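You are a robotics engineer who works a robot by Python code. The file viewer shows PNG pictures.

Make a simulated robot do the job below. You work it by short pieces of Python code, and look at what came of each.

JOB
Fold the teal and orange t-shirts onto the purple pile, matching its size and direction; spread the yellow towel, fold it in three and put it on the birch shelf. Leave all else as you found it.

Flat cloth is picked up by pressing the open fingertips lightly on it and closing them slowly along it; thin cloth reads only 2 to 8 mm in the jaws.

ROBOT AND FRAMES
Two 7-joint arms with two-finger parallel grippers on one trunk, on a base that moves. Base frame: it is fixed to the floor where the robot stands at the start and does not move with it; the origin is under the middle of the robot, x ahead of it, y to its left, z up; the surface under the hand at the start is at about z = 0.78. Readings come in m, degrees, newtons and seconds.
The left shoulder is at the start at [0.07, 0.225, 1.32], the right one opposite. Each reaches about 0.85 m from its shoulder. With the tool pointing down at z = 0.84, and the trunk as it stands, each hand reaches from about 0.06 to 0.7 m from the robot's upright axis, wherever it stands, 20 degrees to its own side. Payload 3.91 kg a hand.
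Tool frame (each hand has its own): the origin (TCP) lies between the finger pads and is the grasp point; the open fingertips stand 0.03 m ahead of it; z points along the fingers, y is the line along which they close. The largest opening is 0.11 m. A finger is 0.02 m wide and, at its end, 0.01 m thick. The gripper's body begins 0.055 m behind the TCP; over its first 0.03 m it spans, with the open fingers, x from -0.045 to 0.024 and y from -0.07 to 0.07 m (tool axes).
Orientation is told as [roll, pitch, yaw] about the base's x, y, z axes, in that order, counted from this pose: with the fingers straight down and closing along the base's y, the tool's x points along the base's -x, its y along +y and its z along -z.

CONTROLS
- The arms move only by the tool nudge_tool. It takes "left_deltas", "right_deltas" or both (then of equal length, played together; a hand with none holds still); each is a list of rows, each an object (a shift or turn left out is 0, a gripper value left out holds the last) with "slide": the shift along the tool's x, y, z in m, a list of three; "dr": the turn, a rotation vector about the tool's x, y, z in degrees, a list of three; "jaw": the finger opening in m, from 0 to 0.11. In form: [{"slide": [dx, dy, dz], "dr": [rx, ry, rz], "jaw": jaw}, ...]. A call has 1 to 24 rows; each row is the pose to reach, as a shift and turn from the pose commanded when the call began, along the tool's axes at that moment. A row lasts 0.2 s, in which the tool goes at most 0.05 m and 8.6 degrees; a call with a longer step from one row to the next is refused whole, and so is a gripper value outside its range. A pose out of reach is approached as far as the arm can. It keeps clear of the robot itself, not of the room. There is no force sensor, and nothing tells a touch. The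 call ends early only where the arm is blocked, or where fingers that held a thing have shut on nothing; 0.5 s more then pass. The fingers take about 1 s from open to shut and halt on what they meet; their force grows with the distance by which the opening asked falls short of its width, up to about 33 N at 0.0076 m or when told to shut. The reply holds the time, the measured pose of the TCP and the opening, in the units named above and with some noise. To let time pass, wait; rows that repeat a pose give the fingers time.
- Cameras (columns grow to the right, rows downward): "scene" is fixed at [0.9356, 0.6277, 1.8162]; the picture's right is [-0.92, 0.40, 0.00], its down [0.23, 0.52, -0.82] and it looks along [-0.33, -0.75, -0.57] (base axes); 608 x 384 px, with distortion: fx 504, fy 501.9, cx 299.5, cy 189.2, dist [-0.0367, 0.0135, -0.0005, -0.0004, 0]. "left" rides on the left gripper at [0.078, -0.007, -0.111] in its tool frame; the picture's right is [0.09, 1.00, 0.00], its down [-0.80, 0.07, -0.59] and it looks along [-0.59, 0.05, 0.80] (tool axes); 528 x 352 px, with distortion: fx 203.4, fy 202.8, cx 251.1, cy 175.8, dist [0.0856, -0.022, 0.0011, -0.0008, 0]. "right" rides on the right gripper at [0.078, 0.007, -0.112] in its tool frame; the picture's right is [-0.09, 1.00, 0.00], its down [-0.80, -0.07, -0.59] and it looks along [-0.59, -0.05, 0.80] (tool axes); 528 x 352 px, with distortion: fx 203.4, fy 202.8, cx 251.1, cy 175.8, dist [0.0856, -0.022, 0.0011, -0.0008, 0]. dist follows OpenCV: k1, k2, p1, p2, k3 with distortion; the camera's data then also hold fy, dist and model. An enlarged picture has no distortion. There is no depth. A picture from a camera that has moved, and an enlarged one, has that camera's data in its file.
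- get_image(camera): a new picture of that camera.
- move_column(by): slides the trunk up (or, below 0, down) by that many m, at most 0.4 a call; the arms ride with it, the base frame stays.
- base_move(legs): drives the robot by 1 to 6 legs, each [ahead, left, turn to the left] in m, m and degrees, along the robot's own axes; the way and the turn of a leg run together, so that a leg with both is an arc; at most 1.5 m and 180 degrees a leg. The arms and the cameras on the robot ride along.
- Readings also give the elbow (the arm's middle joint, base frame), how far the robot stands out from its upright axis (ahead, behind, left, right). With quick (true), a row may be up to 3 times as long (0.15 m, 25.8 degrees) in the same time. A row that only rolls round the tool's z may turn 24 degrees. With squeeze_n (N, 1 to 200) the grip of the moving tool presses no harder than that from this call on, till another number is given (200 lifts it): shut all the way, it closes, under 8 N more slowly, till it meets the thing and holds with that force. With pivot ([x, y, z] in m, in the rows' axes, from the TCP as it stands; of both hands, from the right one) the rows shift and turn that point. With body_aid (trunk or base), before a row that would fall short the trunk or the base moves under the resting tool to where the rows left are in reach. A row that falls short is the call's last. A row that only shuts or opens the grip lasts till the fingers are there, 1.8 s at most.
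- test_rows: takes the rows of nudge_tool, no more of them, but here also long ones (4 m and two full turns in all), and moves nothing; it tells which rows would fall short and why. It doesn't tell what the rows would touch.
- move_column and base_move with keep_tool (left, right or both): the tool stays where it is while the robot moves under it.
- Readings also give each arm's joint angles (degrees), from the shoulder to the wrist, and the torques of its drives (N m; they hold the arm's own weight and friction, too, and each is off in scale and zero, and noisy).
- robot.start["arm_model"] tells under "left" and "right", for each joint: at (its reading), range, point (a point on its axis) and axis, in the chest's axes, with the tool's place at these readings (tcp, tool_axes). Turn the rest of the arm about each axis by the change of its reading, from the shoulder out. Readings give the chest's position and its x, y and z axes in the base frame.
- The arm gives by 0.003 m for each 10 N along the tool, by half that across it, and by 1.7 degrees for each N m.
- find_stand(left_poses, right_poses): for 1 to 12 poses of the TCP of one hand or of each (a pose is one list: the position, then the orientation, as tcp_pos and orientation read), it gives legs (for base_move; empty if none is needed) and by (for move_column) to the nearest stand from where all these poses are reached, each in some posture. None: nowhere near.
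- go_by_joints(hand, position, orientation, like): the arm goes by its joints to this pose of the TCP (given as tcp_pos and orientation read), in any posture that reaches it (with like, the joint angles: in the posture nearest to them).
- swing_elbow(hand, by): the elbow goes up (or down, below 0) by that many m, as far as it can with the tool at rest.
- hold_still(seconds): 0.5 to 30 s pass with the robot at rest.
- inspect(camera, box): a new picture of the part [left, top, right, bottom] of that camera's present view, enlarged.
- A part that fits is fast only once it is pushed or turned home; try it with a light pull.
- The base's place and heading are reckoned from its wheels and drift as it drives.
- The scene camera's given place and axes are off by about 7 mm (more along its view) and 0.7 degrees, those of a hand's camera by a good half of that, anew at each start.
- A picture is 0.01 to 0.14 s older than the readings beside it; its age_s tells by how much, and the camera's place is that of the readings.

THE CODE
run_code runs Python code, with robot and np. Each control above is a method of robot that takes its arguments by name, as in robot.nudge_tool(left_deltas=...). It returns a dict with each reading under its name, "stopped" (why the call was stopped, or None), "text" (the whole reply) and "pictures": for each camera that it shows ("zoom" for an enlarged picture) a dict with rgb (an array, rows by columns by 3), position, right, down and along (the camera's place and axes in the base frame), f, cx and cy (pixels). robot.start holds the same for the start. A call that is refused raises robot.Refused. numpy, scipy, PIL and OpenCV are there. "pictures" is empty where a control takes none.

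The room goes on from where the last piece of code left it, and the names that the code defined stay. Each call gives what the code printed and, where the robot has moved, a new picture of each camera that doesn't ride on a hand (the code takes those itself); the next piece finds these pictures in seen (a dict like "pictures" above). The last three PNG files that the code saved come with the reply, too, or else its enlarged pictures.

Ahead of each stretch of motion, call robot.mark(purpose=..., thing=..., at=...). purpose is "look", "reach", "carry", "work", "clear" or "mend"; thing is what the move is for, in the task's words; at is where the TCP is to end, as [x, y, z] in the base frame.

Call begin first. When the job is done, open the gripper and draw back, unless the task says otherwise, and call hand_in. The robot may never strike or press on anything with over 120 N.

Request:
begin()

```text
The code runs in /workdir/runs/start0.
clock: 0.0
left_tcp_pos: [0.5102, -0.0448, 1.3739]
left_orientation: [0.1, 0.2, 0.0]
left_width: 0.1099
left_joint angles: [156.0, -14.2, -146.4, 67.2, -24.7, 84.7, -168.5]
left_joint torques: [12.72, 6.96, -0.18, -8.82, 0.07, 0.07, 0.14]
left_elbow: [0.203, 0.141, 1.576]
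right_tcp_pos: [0.2819, -0.3428, 1.3144]
right_orientation: [0.3, 0.1, 0.2]
right_width: 0.1099
right_joint angles: [25.7, 141.6, 6.9, 128.7, -83.8, 59.7, 122.7]
right_joint torques: [2.87, 6.48, 4.37, -5.98, 0.07, 0.03, -0.01]
right_elbow: [-0.015, -0.409, 1.542]
trunk travel left (down, up): [-0.815, 0.125]
robot x, y, heading: [0.0012, -0.0009, -0.2]
stands out: [0.56, 0.26, 0.29, 0.49]
chest position: [0.0036, -0.0024, 1.3198]
chest axes: [[1.0, 0.0, -0.0027], [0.0, 1.0, 0.0018], [0.0027, -0.0018, 1.0]]
at 0 s; pictures: scene
```

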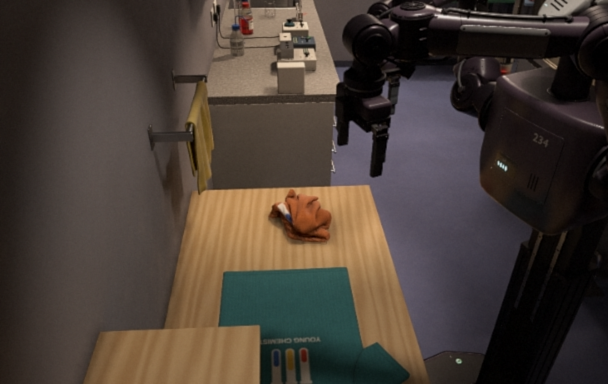

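```python
from PIL import Image
import cv2, json
def save(p,name,scale=1):
    im=Image.fromarray(p['rgb'])
    if scale!=1: im=im.resize((int(im.width*scale),int(im.height*scale)),Image.LANCZOS)
    im.save(name)
print(robot.start.keys())
r=robot.get_image(camera='left'); L0=r['pictures']['left']; save(L0,'l.png',2)
r=robot.get_image(camera='right'); R0=r['pictures']['right']; save(R0,'r.png',2)
r=robot.get_image(camera='scene'); S0=r['pictures']['scene']; save(S0,'s.png',2)
for p in (L0,R0,S0): print({k:v for k,v in p.items() if k!='rgb'})
print(r['text'])
print(robot.start['arm_model'])
```

```text
dict_keys(['stopped', 'text', 'clock', 'left_tcp_pos', 'left_orientation', 'left_width', 'left_joint angles', 'left_joint torques', 'left_elbow', 'right_tcp_pos', 'right_orientation', 'right_width', 'right_joint angles', 'right_joint torques', 'right_elbow', 'trunk travel left (down, up)', 'robot x, y, heading', 'stands out', 'chest position', 'chest axes', 'pictures', 'arm_model'])
{'position': array([ 0.4307, -0.0519,  1.485 ]), 'right': array([-0.0903,  0.996 ,  0.001 ]), 'down': array([0.8025, 0.0722, 0.5923]), 'along': array([ 0.5898,  0.0542, -0.8058]), 'f': 203.4, 'cx': 251.1, 'cy': 175.8, 'fy': 202.8, 'dist': array([ 0.0856, -0.022 ,  0.0011, -0.0008,  0.    ]), 'model': 'radial', 'age_s': 0.125}
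{'position': array([ 0.2041, -0.3359,  1.4263]), 'right': array([0.0836, 0.9964, 0.0037]), 'down': array([ 0.8026, -0.0696,  0.5924]), 'along': array([ 0.5906, -0.0465, -0.8056]), 'f': 203.4, 'cx': 251.1, 'cy': 175.8, 'fy': 202.8, 'dist': array([ 0.0856, -0.022 ,  0.0011, -0.0008,  0.    ]), 'model': 'radial', 'age_s': 0.126}
{'position': array([0.9356, 0.6277, 1.8162]), 'right': array([-0.9162,  0.4008,  0.    ]), 'down': array([ 0.2276,  0.5203, -0.8231]), 'along': array([-0.3299, -0.7541, -0.568 ]), 'f': 504.0, 'cx': 299.5, 'cy': 189.2, 'fy': 501.9, 'dist': array([-0.0367,  0.0135, -0.0005, -0.0004,  0.    ]), 'model': 'radial', 'age_s': 0.113}
taken
{'left': {'at': [155.98, -14.15, -146.4, 67.24, -24.71, 84.7, -168.5], 'range': [[-66.0, 170.0], [-23.0, 147.0], [-147.0, 147.0], [2.0, 144.0], [-84.0, 84.0], [-115.0, 115.0], [-172.0, 172.0]], 'point': [[0.0664, 0.1574, 0.0001], [0.0664, 0.2274, 0.0], [0.1017, 0.2056, 0.0798], [0.1982, 0.1438, 0.2569], [0.4291, -0.0245, 0.2538], [0.5023, -0.0394, 0.2471], [0.5024, -0.0395, 0.1921]], 'axis': [[0.0, -1.0, 0.0018], [-0.9145, 0.0007, 0.4045], [-0.3922, 0.2429, -0.8872], [0.5884, 0.8076, -0.0391], [-0.0882, 0.0161, -0.996], [0.1986, 0.9801, -0.0018], [-0.0023, 0.0023, 1.0]], 'slides': [False, False, False, False, False, False, False], 'tcp': [0.5027, -0.0398, 0.0571], 'tool_axes': [[-1.0, -0.0007, -0.0023], [-0.0007, 1.0, -0.0023], [0.0023, -0.0023, -1.0]]}, 'right': {'at': [25.71, 141.6, 6.86, 128.67, -83.82, 59.68, 122.68], 'range': [[-66.0, 170.0], [-23.0, 147.0], [-147.0, 147.0], [2.0, 144.0], [-84.0, 84.0], [-115.0, 115.0], [-172.0, 172.0]], 'point': [[0.0664, -0.1526, 0.0007], [0.0664, -0.2226, 0.0008], [0.0357, -0.2784, 0.0643], [-0.0189, -0.4067, 0.2227], [0.239, -0.2838, 0.2253], [0.2742, -0.3381, 0.1875], [0.2744, -0.3381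, 0.1325]], 'axis': [[0.0, -1.0, 0.0018], [-0.8999, -0.0008, -0.4362], [-0.3418, -0.6199, 0.7063], [-0.3765, 0.779, 0.5015], [0.2712, -0.425, 0.8636], [0.8402, 0.5422, 0.003], [0.003, 0.0009, -1.0]], 'slides': [False, False, False, False, False, False, False], 'tcp': [0.2748, -0.338, -0.0025], 'tool_axes': [[-1.0, -0.0027, -0.003], [-0.0028, 1.0, 0.0009], [0.003, 0.0009, -1.0]]}}
at 0 s; pictures: l.png, r.png, s.png
```

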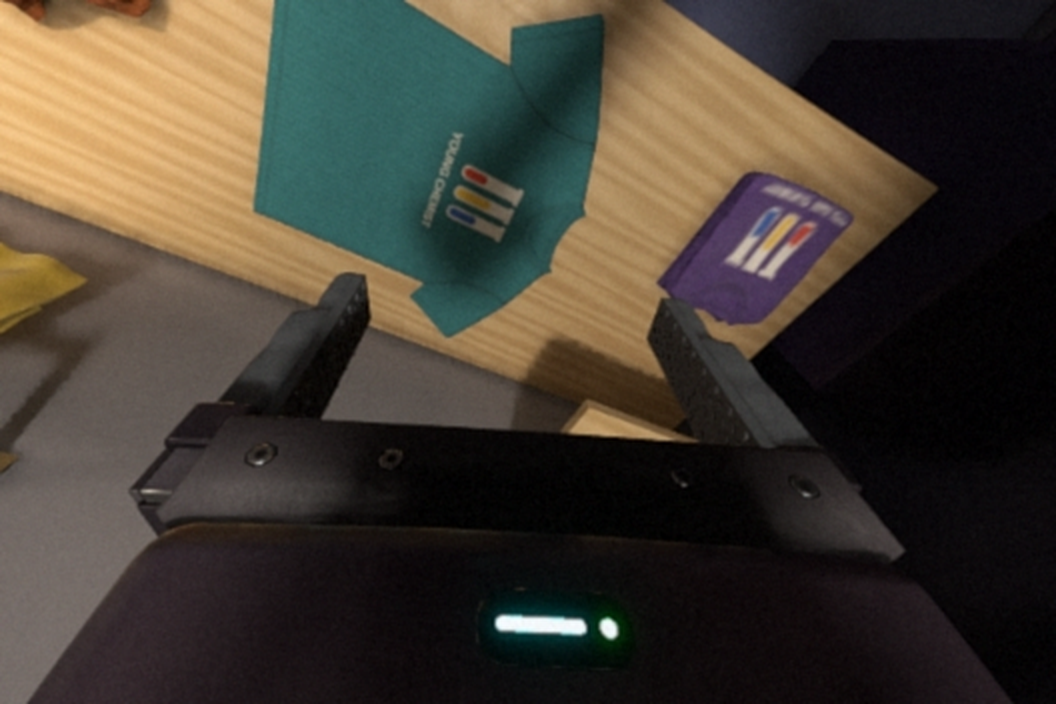

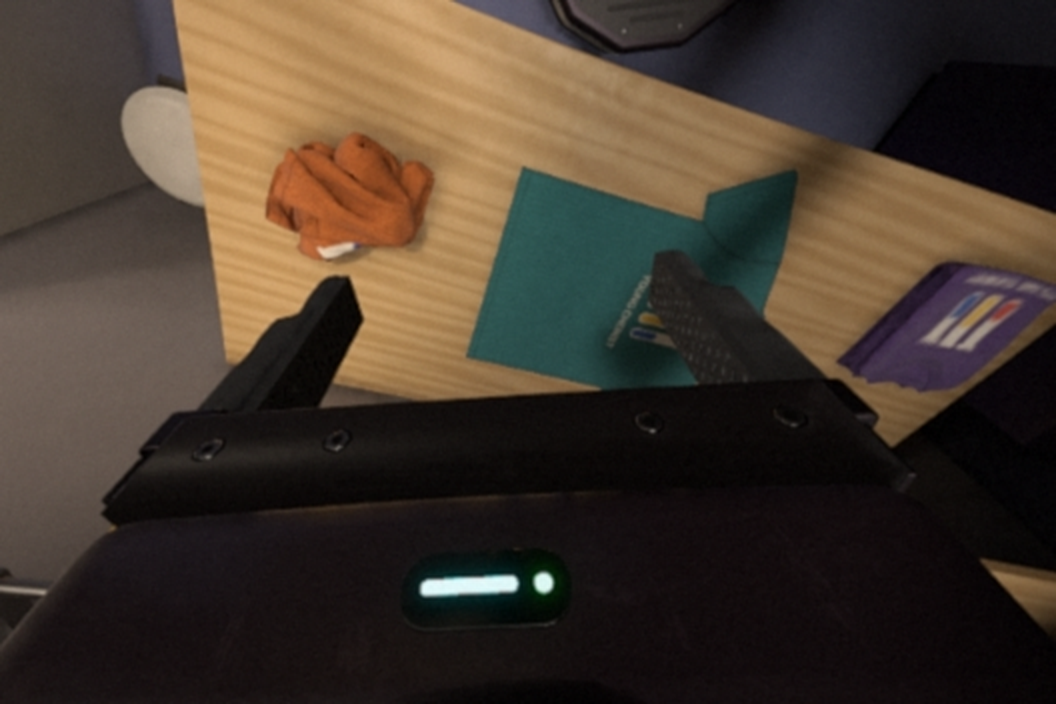

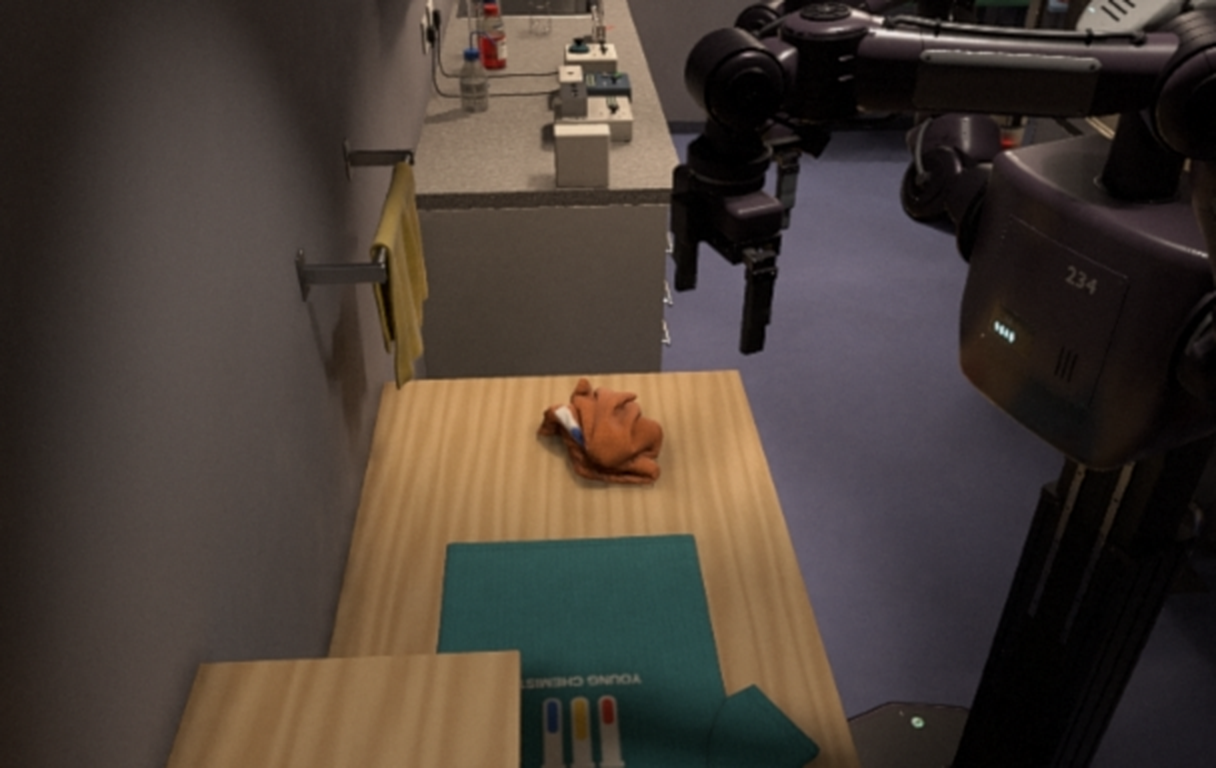

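```python
from scipy.spatial.transform import Rotation as Rot
def camK(p):
    return np.array([[p['f'],0,p['cx']],[0,p.get('fy',p['f']),p['cy']],[0,0,1.]]), np.array(p.get('dist',np.zeros(5)),float)
def camR(p): return np.array([p['right'],p['down'],p['along']],float)
def proj(p,P):
    P=np.asarray(P,float).reshape(-1,3)
    c=(P-np.array(p['position']))@camR(p).T
    K,d=camK(p)
    z=np.maximum(c[:,2],1e-6); x=c[:,0]/z; y=c[:,1]/z
    r2=x*x+y*y
    k=1+d[0]*r2+d[1]*r2*r2+d[4]*r2**3
    xd=x*k+2*d[2]*x*y+d[3]*(r2+2*x*x); yd=y*k+d[2]*(r2+2*y*y)+2*d[3]*x*y
    uv=np.stack([K[0,0]*xd+K[0,2],K[1,1]*yd+K[1,2]],1)
    uv[(c[:,2]<=0.01)|(r2>3.2)]=-1000
    return uv
def ray(p,u,v):
    K,d=camK(p)
    n=cv2.undistortPointsIter(np.array([[[u,v]]],float),K,d,None,None,(cv2.TERM_CRITERIA_COUNT|cv2.TERM_CRITERIA_EPS,50,1e-9))[0,0]
    r=np.array([n[0],n[1],1.])@camR(p); return r/np.linalg.norm(r)
def hit(p,u,v,z=0.78):
    r=ray(p,u,v); o=np.array(p['position']); return o+r*(z-o[2])/r[2]
def tri(obs):
    A=np.zeros((3,3));b=np.zeros(3)
    for p,u,v in obs:
        r=ray(p,u,v);M=np.eye(3)-np.outer(r,r);A+=M;b+=M@np.array(p['position'])
    X=np.linalg.solve(A,b)
    return X,[float(np.linalg.norm(np.cross(X-np.array(p['position']),ray(p,u,v)))) for p,u,v in obs]
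from PIL import ImageDraw
def ortho(p,name=None,xr=(0.0,1.2),yr=(-1.0,1.0),z=0.78,res=0.0016,grid=0.1):
    # picture: up=+x, left=+y
    xs=np.arange(xr[1],xr[0],-res); ys=np.arange(yr[1],yr[0],-res)
    X,Y=np.meshgrid(xs,ys,indexing='ij')
    uv=proj(p,np.stack([X.ravel(),Y.ravel(),np.full(X.size,z)],1)).astype(np.float32)
    im=cv2.remap(p['rgb'],uv[:,0].reshape(X.shape),uv[:,1].reshape(X.shape),cv2.INTER_CUBIC)
    I=Image.fromarray(im)
    if grid:
        d=ImageDraw.Draw(I,'RGBA')
        for x in np.arange(np.ceil(xr[0]/grid)*grid,xr[1],grid):
            r=(xr[1]-x)/res; d.line([(0,r),(I.width,r)],fill=(255,255,255,70)); d.text((2,r),'%.2f'%x,fill=(255,255,0,255))
        for y in np.arange(np.ceil(yr[0]/grid)*grid,yr[1],grid):
            c=(yr[1]-y)/res; d.line([(c,0),(c,I.height)],fill=(255,255,255,70)); d.text((c+2,2),'%.2f'%y,fill=(255,255,0,255))
    if name: I.save(name)
    return I
ortho(L0,'l.png');ortho(R0,'r.png');ortho(S0,'s.png')
print(tri([(L0,255/2,210/2),(R0,468/2,356/2),(S0,447/2,543/2)]))
print(tri([(R0,523/2,167/2),(S0,694/2,534/2)]))
print(tri([(L0,603/2,15/2),(R0,797/2,170/2),(S0,820/2,750/2)]))
```

```text
(array([ 0.69991907, -0.45018826,  0.76542425]), [0.003422603209391802, 0.00744477382645973, 0.010420079714461725])
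(array([ 0.35589356, -0.32047199,  0.76994595]), [0.0097833648526908, 0.00978336485269087])
(array([0.39584752, 0.07405894, 0.77871136]), [0.004457119979292118, 0.006330156929638572, 0.010688630687403198])
at 0 s; pictures: l.png, r.png, s.png
```

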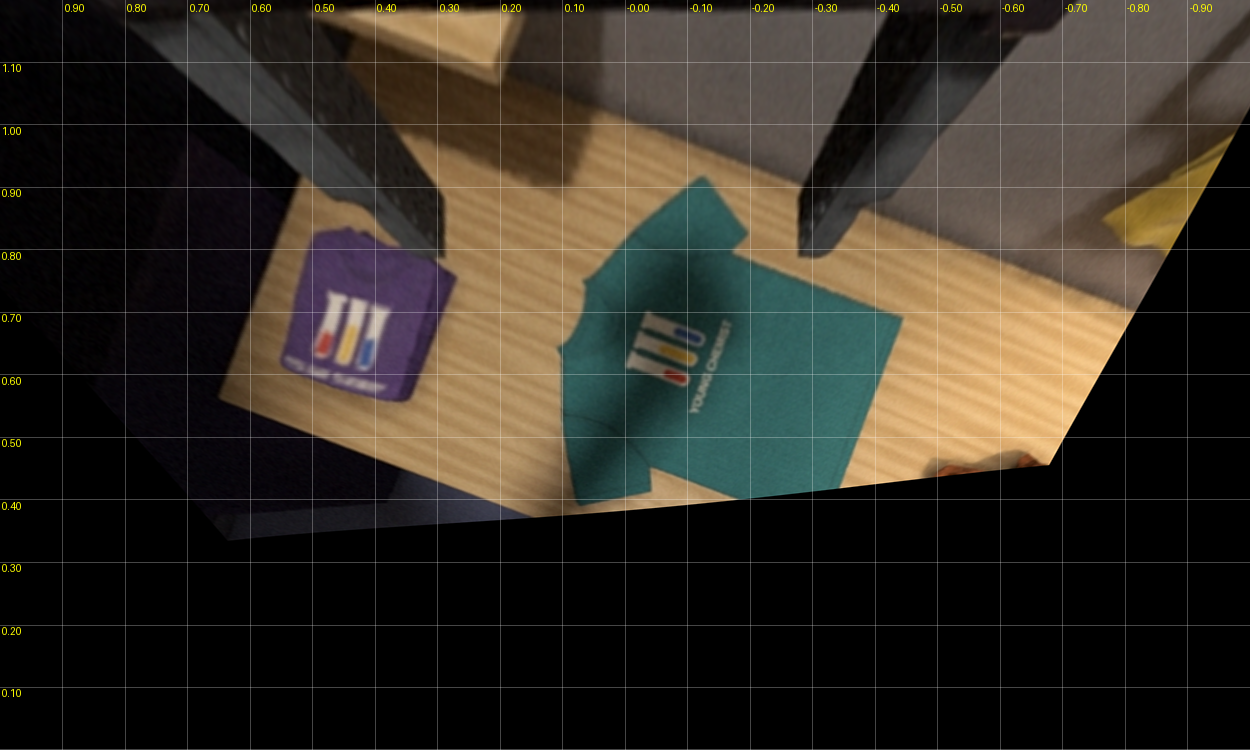

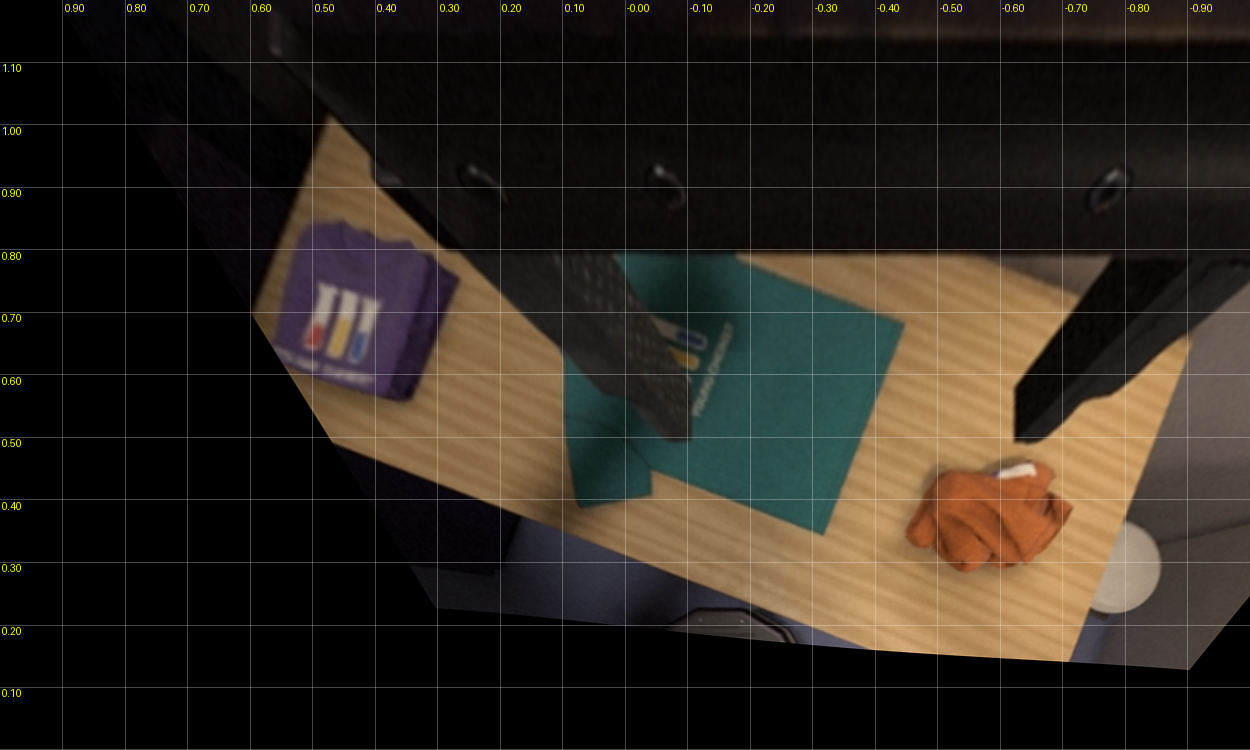

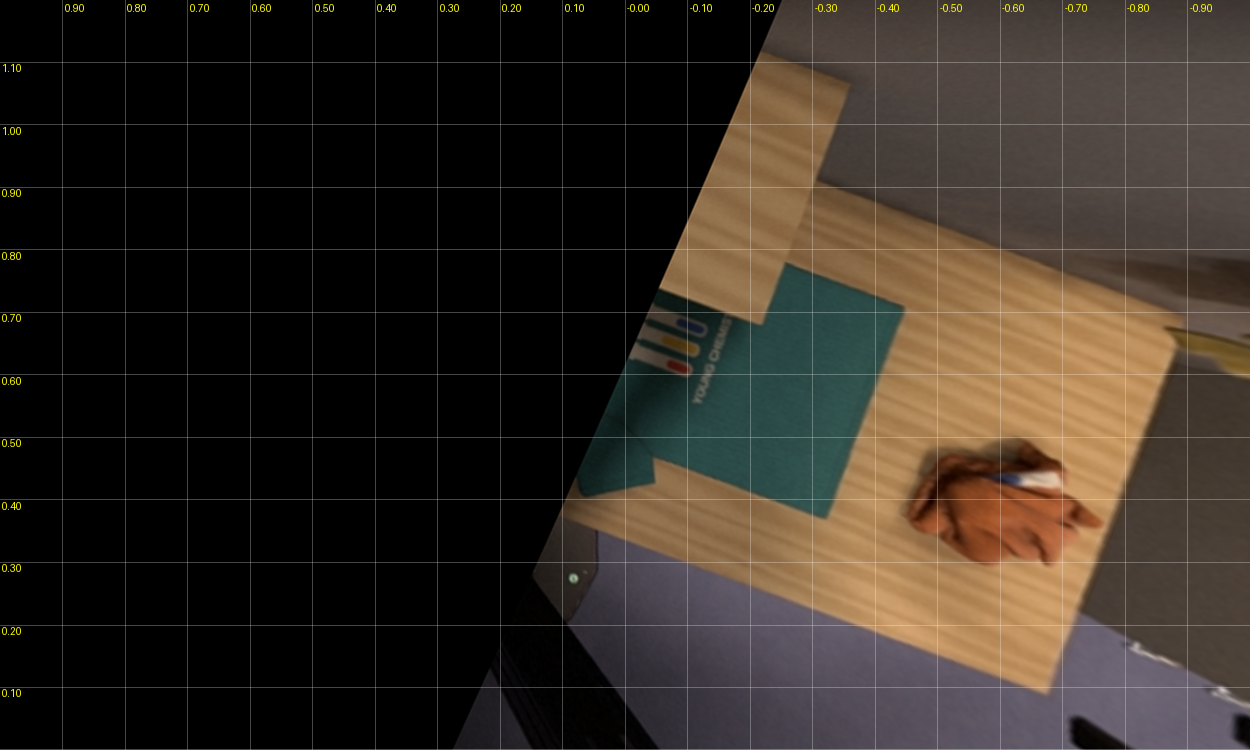

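```python
def zoom(cam,box,name=None):
    p=robot.inspect(camera=cam,box=box)['pictures']['zoom']
    if name: save(p,name)
    return p
Z1=zoom('left',[320,70,440,175],'a.png'); print(Z1['rgb'].shape,{k:v for k,v in Z1.items() if k!='rgb'})
Z2=zoom('right',[410,115,528,210],'b.png')
Z3=zoom('right',[120,55,230,140],'c.png')
```

```text
(354, 528, 3) {'position': array([ 0.4307, -0.0519,  1.485 ]), 'right': array([-0.0903,  0.996 ,  0.001 ]), 'down': array([0.8025, 0.0722, 0.5923]), 'along': array([ 0.5898,  0.0542, -0.8058]), 'f': 701.9, 'cx': -162.0, 'cy': 356.8, 'age_s': 0.125}
at 0 s; pictures: a.png, b.png, c.png
```

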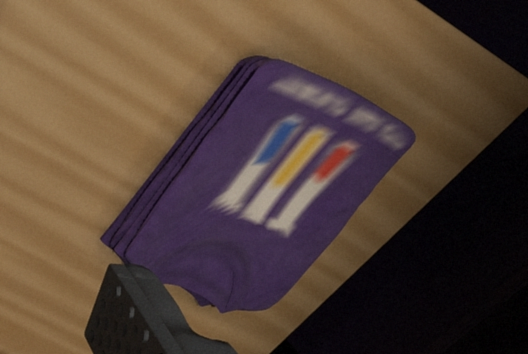

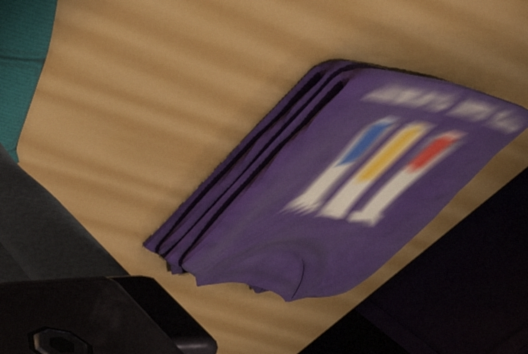

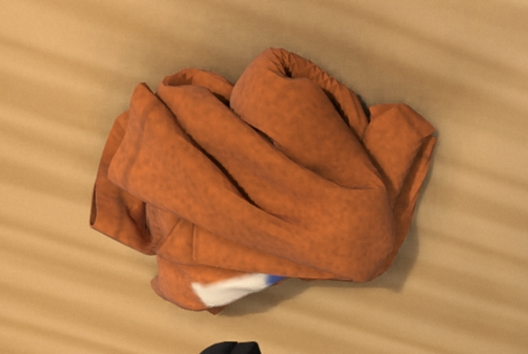

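```python
TH=np.radians(-19.65)
EU=np.array([np.cos(TH),np.sin(TH),0]); EV=np.array([-np.sin(TH),np.cos(TH),0]); EZ=np.array([0,0,1.])
RT=np.array([EU,EV,EZ]).T
def W(p): return np.asarray(p,float)@RT.T   # table -> base
def T(p): return np.asarray(p,float)@RT     # base -> table
def tiles(cam,nx=4,ny=3,box=None):
    w,h=(608,384) if cam=='scene' else (528,352)
    if box is None: box=[0,0,w,h]
    out=[]
    xs=np.linspace(box[0],box[2],nx+1); ys=np.linspace(box[1],box[3],ny+1)
    for i in range(nx):
        for j in range(ny):
            b=[max(0,int(xs[i])-4),max(0,int(ys[j])-4),min(w,int(xs[i+1])+4),min(h,int(ys[j+1])+4)]
            out.append(zoom(cam,b))
    return out
def tortho(ps,name=None,ur=(0.25,1.0),vr=(-0.7,0.85),z=0.78,res=0.0012,grid=0.1,gain=1.0,marks=None):
    if isinstance(ps,dict): ps=[ps]
    us=np.arange(ur[1],ur[0],-res); vs=np.arange(vr[1],vr[0],-res)
    U,V=np.meshgrid(us,vs,indexing='ij')
    P=W(np.stack([U.ravel(),V.ravel(),np.full(U.size,z)],1))
    out=np.zeros(U.shape+(3,),np.uint8); best=np.zeros(U.shape)
    for p in ps:
        uv=proj(p,P).astype(np.float32); a=uv[:,0].reshape(U.shape); b=uv[:,1].reshape(U.shape)
        h,w=p['rgb'].shape[:2]
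        m=np.minimum(np.minimum(a,w-1-a),np.minimum(b,h-1-b))
        im=cv2.remap(p['rgb'],a,b,cv2.INTER_CUBIC)
        k=m>best; out[k]=im[k]; best[k]=m[k]
    if gain!=1: out=np.clip(255*(out/255.)**(1/gain),0,255).astype(np.uint8)
    I=Image.fromarray(out)
    d=ImageDraw.Draw(I,'RGBA')
    if grid:
        for x in np.arange(np.ceil(ur[0]/grid-1e-6)*grid,ur[1],grid):
            r=(ur[1]-x)/res; d.line([(0,r),(I.width,r)],fill=(255,255,255,60)); d.text((2,r),'%.2f'%x,fill=(255,255,0,255))
        for y in np.arange(np.ceil(vr[0]/grid-1e-6)*grid,vr[1],grid):
            c=(vr[1]-y)/res; d.line([(c,0),(c,I.height)],fill=(255,255,255,60)); d.text((c+2,2),'%.2f'%y,fill=(255,255,0,255))
    for m in (marks or []):
        c=(vr[1]-m[1])/res; r=(ur[1]-m[0])/res; d.ellipse([c-4,r-4,c+4,r+4],outline=(255,0,255,255))
    if name: I.save(name)
    return I
TL=tiles('left',5,3,[0,0,528,260]); TR=tiles('right',5,3,[0,0,528,260]); TS=tiles('scene',3,3,[60,40,460,384])
tortho(TL,'l.png',gain=1.3);tortho(TR,'r.png',gain=1.3);tortho(TS,'s.png',gain=1.3)
```

```text
at 0 s; pictures: l.png, r.png, s.png
```

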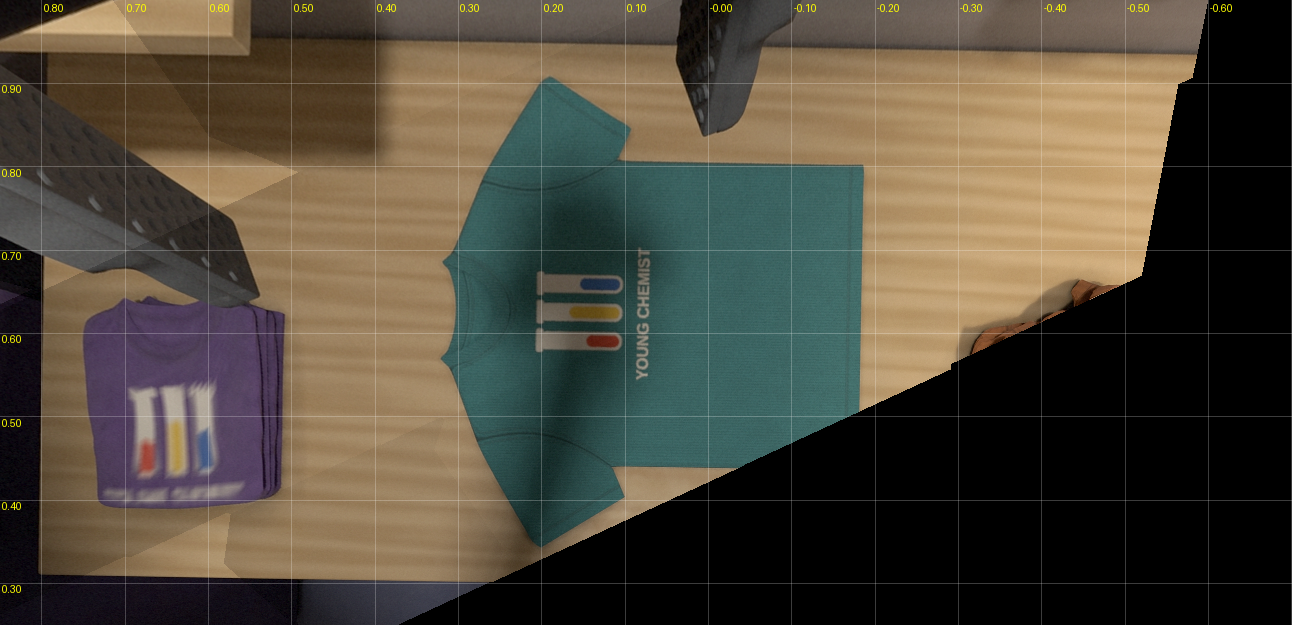

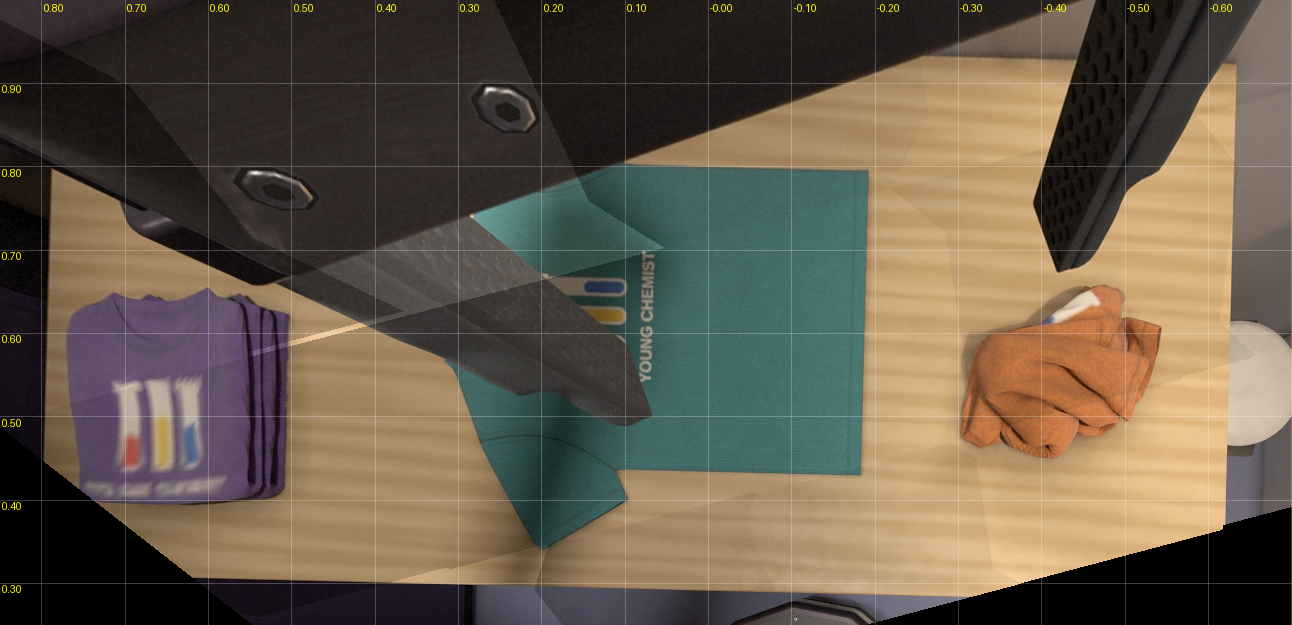

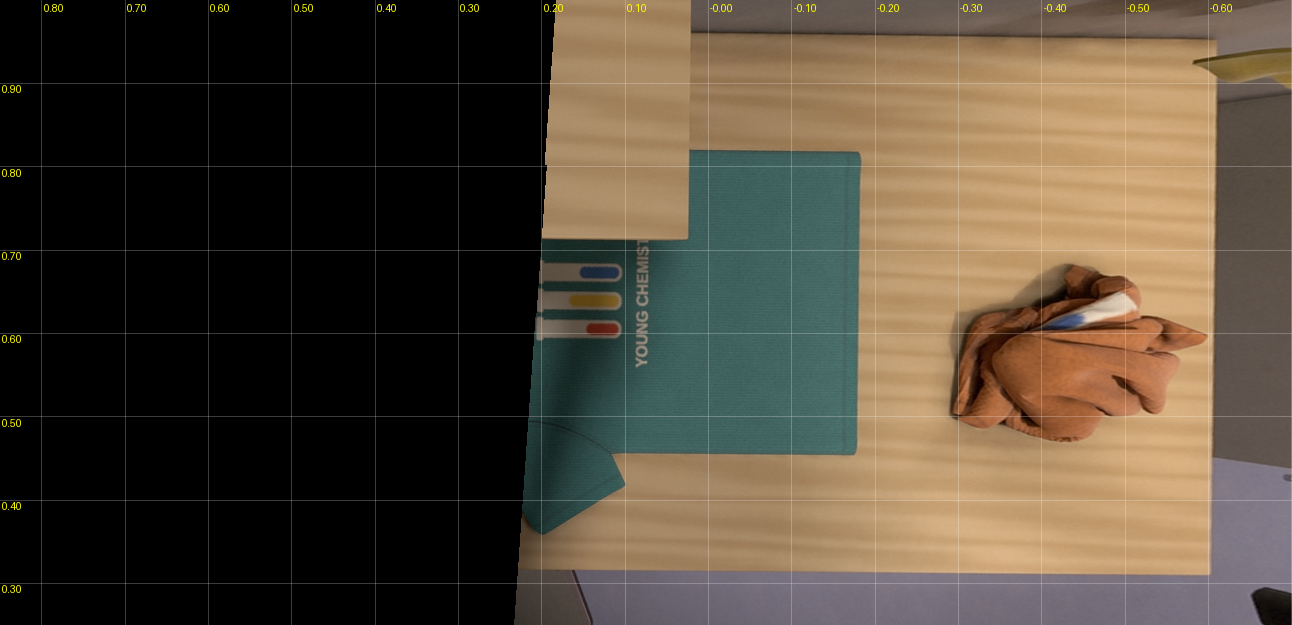

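```python
TH=np.radians(-20.7)
EU=np.array([np.cos(TH),np.sin(TH),0]); EV=np.array([-np.sin(TH),np.cos(TH),0])
RT=np.array([EU,EV,EZ]).T
def sheet(ps,name,cols=2,gain=1.3,scale=1.3):
    ims=[Image.fromarray(np.clip(255*(p['rgb']/255.)**(1/gain),0,255).astype(np.uint8)) for p in ps]
    ims=[i.resize((int(i.width*scale),int(i.height*scale)),Image.LANCZOS) for i in ims]
    w=max(i.width for i in ims);h=max(i.height for i in ims)
    S=Image.new('RGB',(w*cols,h*((len(ims)+cols-1)//cols)))
    for k,i in enumerate(ims): S.paste(i,(w*(k%cols),h*(k//cols)))
    S.save(name)
a=zoom('left',[235,80,323,140]); b=zoom('left',[235,0,323,58]); c=zoom('scene',[255,180,355,250]); d=zoom('right',[130,62,220,132])
sheet([a,b,c,d],'a.png')
e=zoom('scene',[135,60,255,200]); f=zoom('left',[0,100,90,250]); g=zoom('left',[260,170,380,240]); h=zoom('right',[250,0,528,130])
sheet([e,f,g,h],'b.png',gain=1.8)
print('shelf',[ (T(x[0]),x[1]) for x in [tri([(S0,520/2,651/2),(L0,588/2,401/2)])]])
print('towel tip',[ (T(x[0]),x[1]) for x in [tri([(S0,400/2,388/2),(L0,86/2,281/2)])]])
```

```text
shelf [(array([0.68551411, 0.34056158, 1.12931403]), [0.007156140172912021, 0.0071561401729121985])]
towel tip [(array([ 0.87393538, -0.25739842,  0.99566655]), [0.0016690869158040892, 0.0016690869158042347])]
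at 0 s; pictures: a.png, b.png
```

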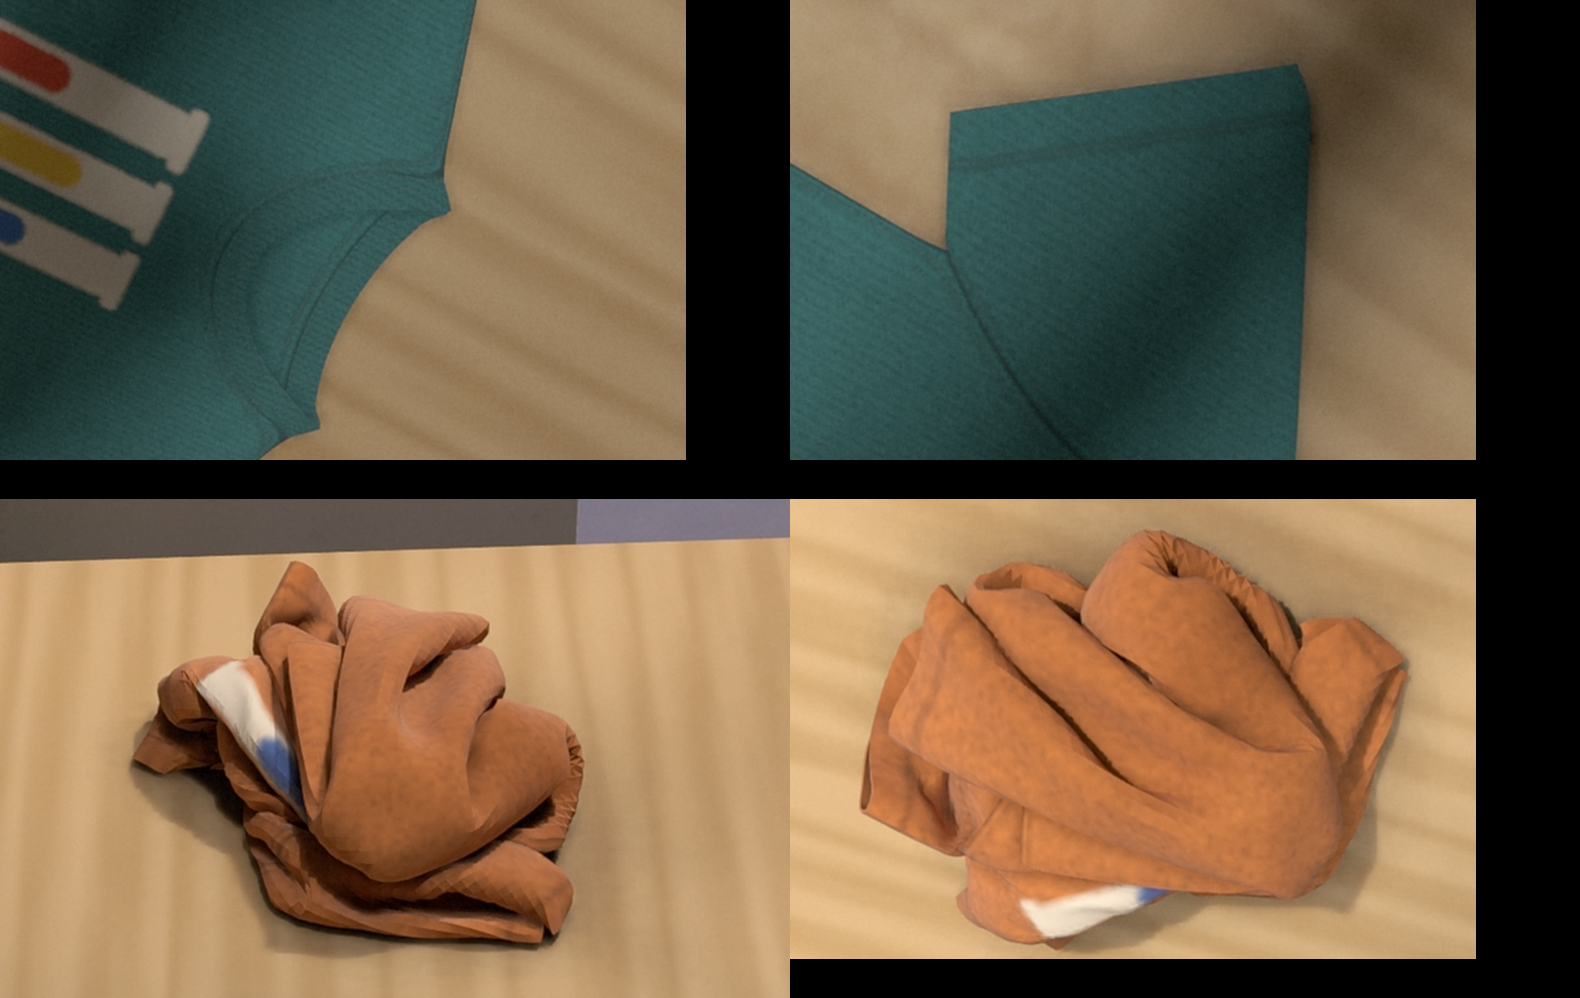

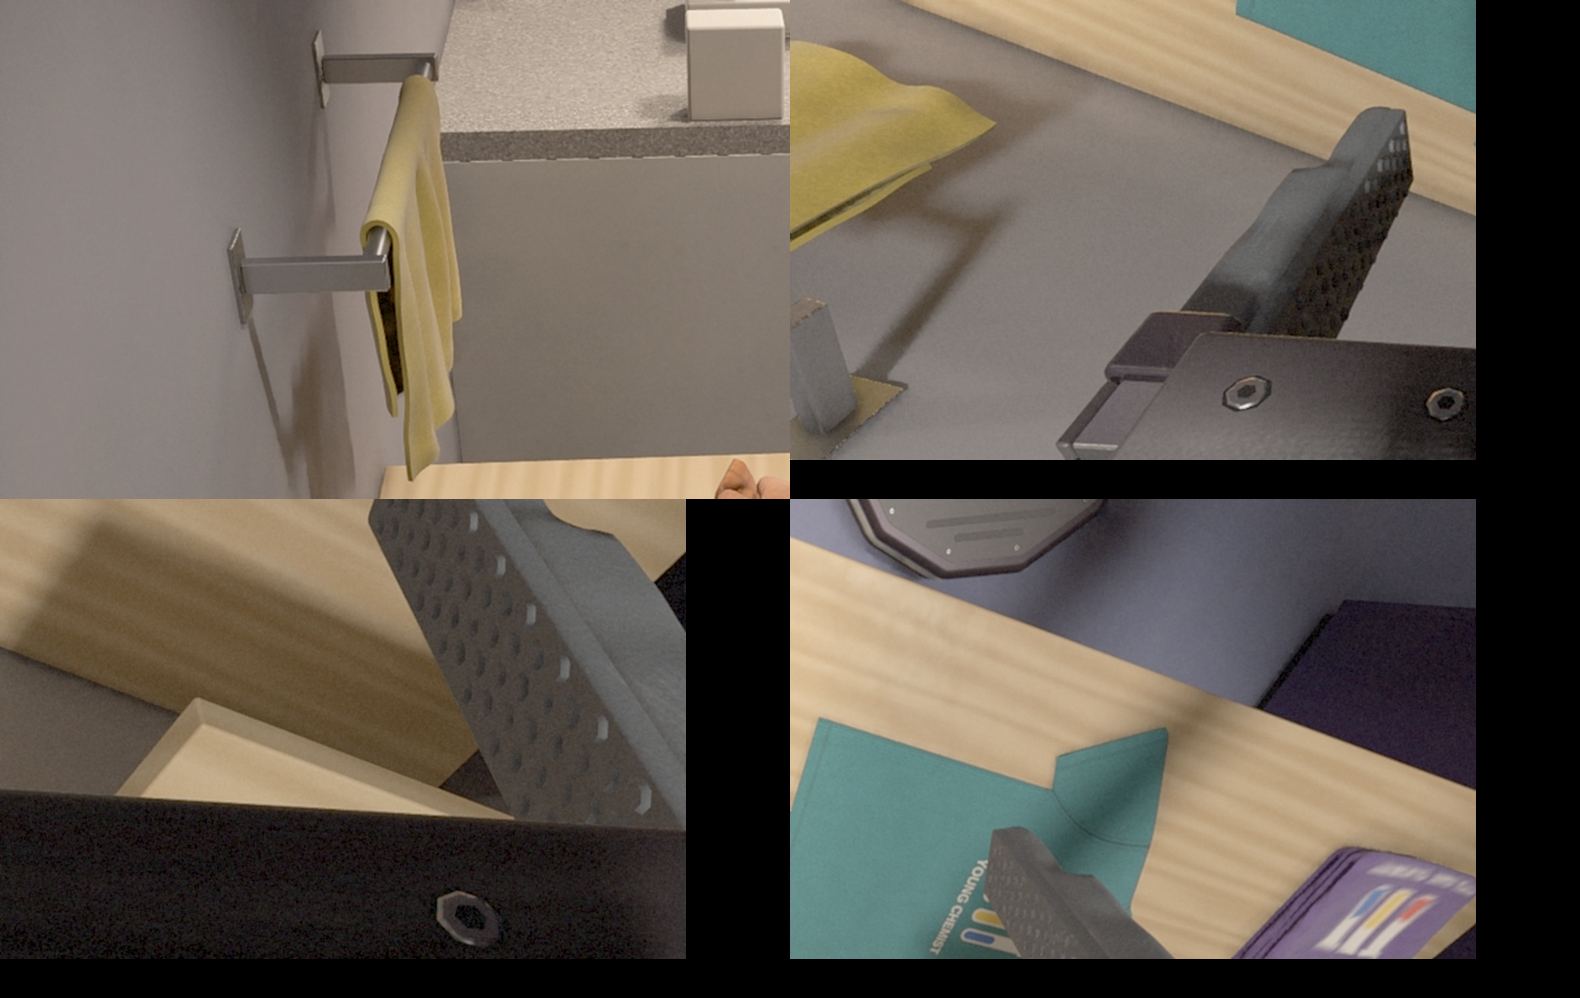

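```python
print('cab floor corner R',T(hit(R0,945/2,63/2,0)), T(hit(R0,870/2,150/2,0)),'L',T(hit(L0,832/2,41/2,0)),T(hit(L0,795/2,85/2,0)))
print('cab vertical edge', T(tri([(L0,1050/2,42/2),(R0,1050/2,66/2)])[0]))
def zp(p,x,y,scale=1.3): return (p,x/scale,y/scale)
print('shelf corner',T(tri([(S0,520/2,651/2),zp(g,203,724-499)])[0]))
for uv in [(520,651),(203,663),(522,760)]: print(T(hit(S0,uv[0]/2,uv[1]/2,1.13)))
print('towel tip',T(tri([zp(e,410,480),zp(f,996-790,124)])[0]), 'back tip',T(tri([zp(e,394,416),zp(f,933-790,166)])[0]))
print('plate', T(tri([zp(e,244,323),zp(f,906-790,386)])[0]))
def hitu(p,u,v,U):
    r=T(ray(p,u,v)); o=T(p['position']); return o+r*(U-o[0])/r[0]
for nm,xy in dict(nearbar=(378,240),farbar=(424,72),neartop=(380,221),fartop=(417,76),farlow=(460,320)).items(): print(nm,hitu(*zp(e,*xy),0.875))
for nm,xy in dict(pl1=(237,230),pl2=(244,323),pl3=(318,32),pl4=(325,107)).items(): print(nm,hitu(*zp(e,*xy),0.955))
tortho(TL,'l.png',ur=(0.3,0.98),vr=(-0.25,0.8),res=0.0008,gain=1.3,grid=0.05)
tortho(TR,'r.png',ur=(0.25,0.98),vr=(-0.65,0.4),res=0.0008,gain=1.3,grid=0.05)
save({'rgb':np.clip(255*(L0['rgb']/255.)**(1/2.5),0,255).astype(np.uint8)},'a.png',2)
```

```text
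cab floor corner R [4.33179907e-02 9.45584783e-01 2.22044605e-16] [0.27027704 0.92434438 0.        ] L [0.03234167 0.93806227 0.        ] [0.14541101 0.93118548 0.        ]
cab vertical edge [-9.07317542e-06  1.01956351e+00  3.44386335e-01]
shelf corner [0.68724875 0.34424901 1.13550156]
[0.69172475 0.33625642 1.13      ]
[0.96224089 0.33696652 1.13      ]
[0.68884941 0.44440965 1.13      ]
towel tip [ 0.87746149 -0.2603739   0.99040928] back tip [ 0.88354428 -0.26202415  1.0510314 ]
plate [ 0.96694046 -0.19481322  1.17749887]
nearbar [ 0.875      -0.24730841  1.21506152]
farbar [ 0.875      -0.56009821  1.21548501]
neartop [ 0.875      -0.2648933   1.22143847]
fartop [ 0.875      -0.51842958  1.22898133]
farlow [ 0.875      -0.60835579  0.93927787]
pl1 [ 0.955      -0.17742135  1.26116557]
pl2 [ 0.955      -0.15183076  1.20355231]
pl3 [ 0.955      -0.53180127  1.26416173]
pl4 [ 0.955      -0.51502056  1.20421849]
at 0 s; pictures: l.png, r.png, a.png
```

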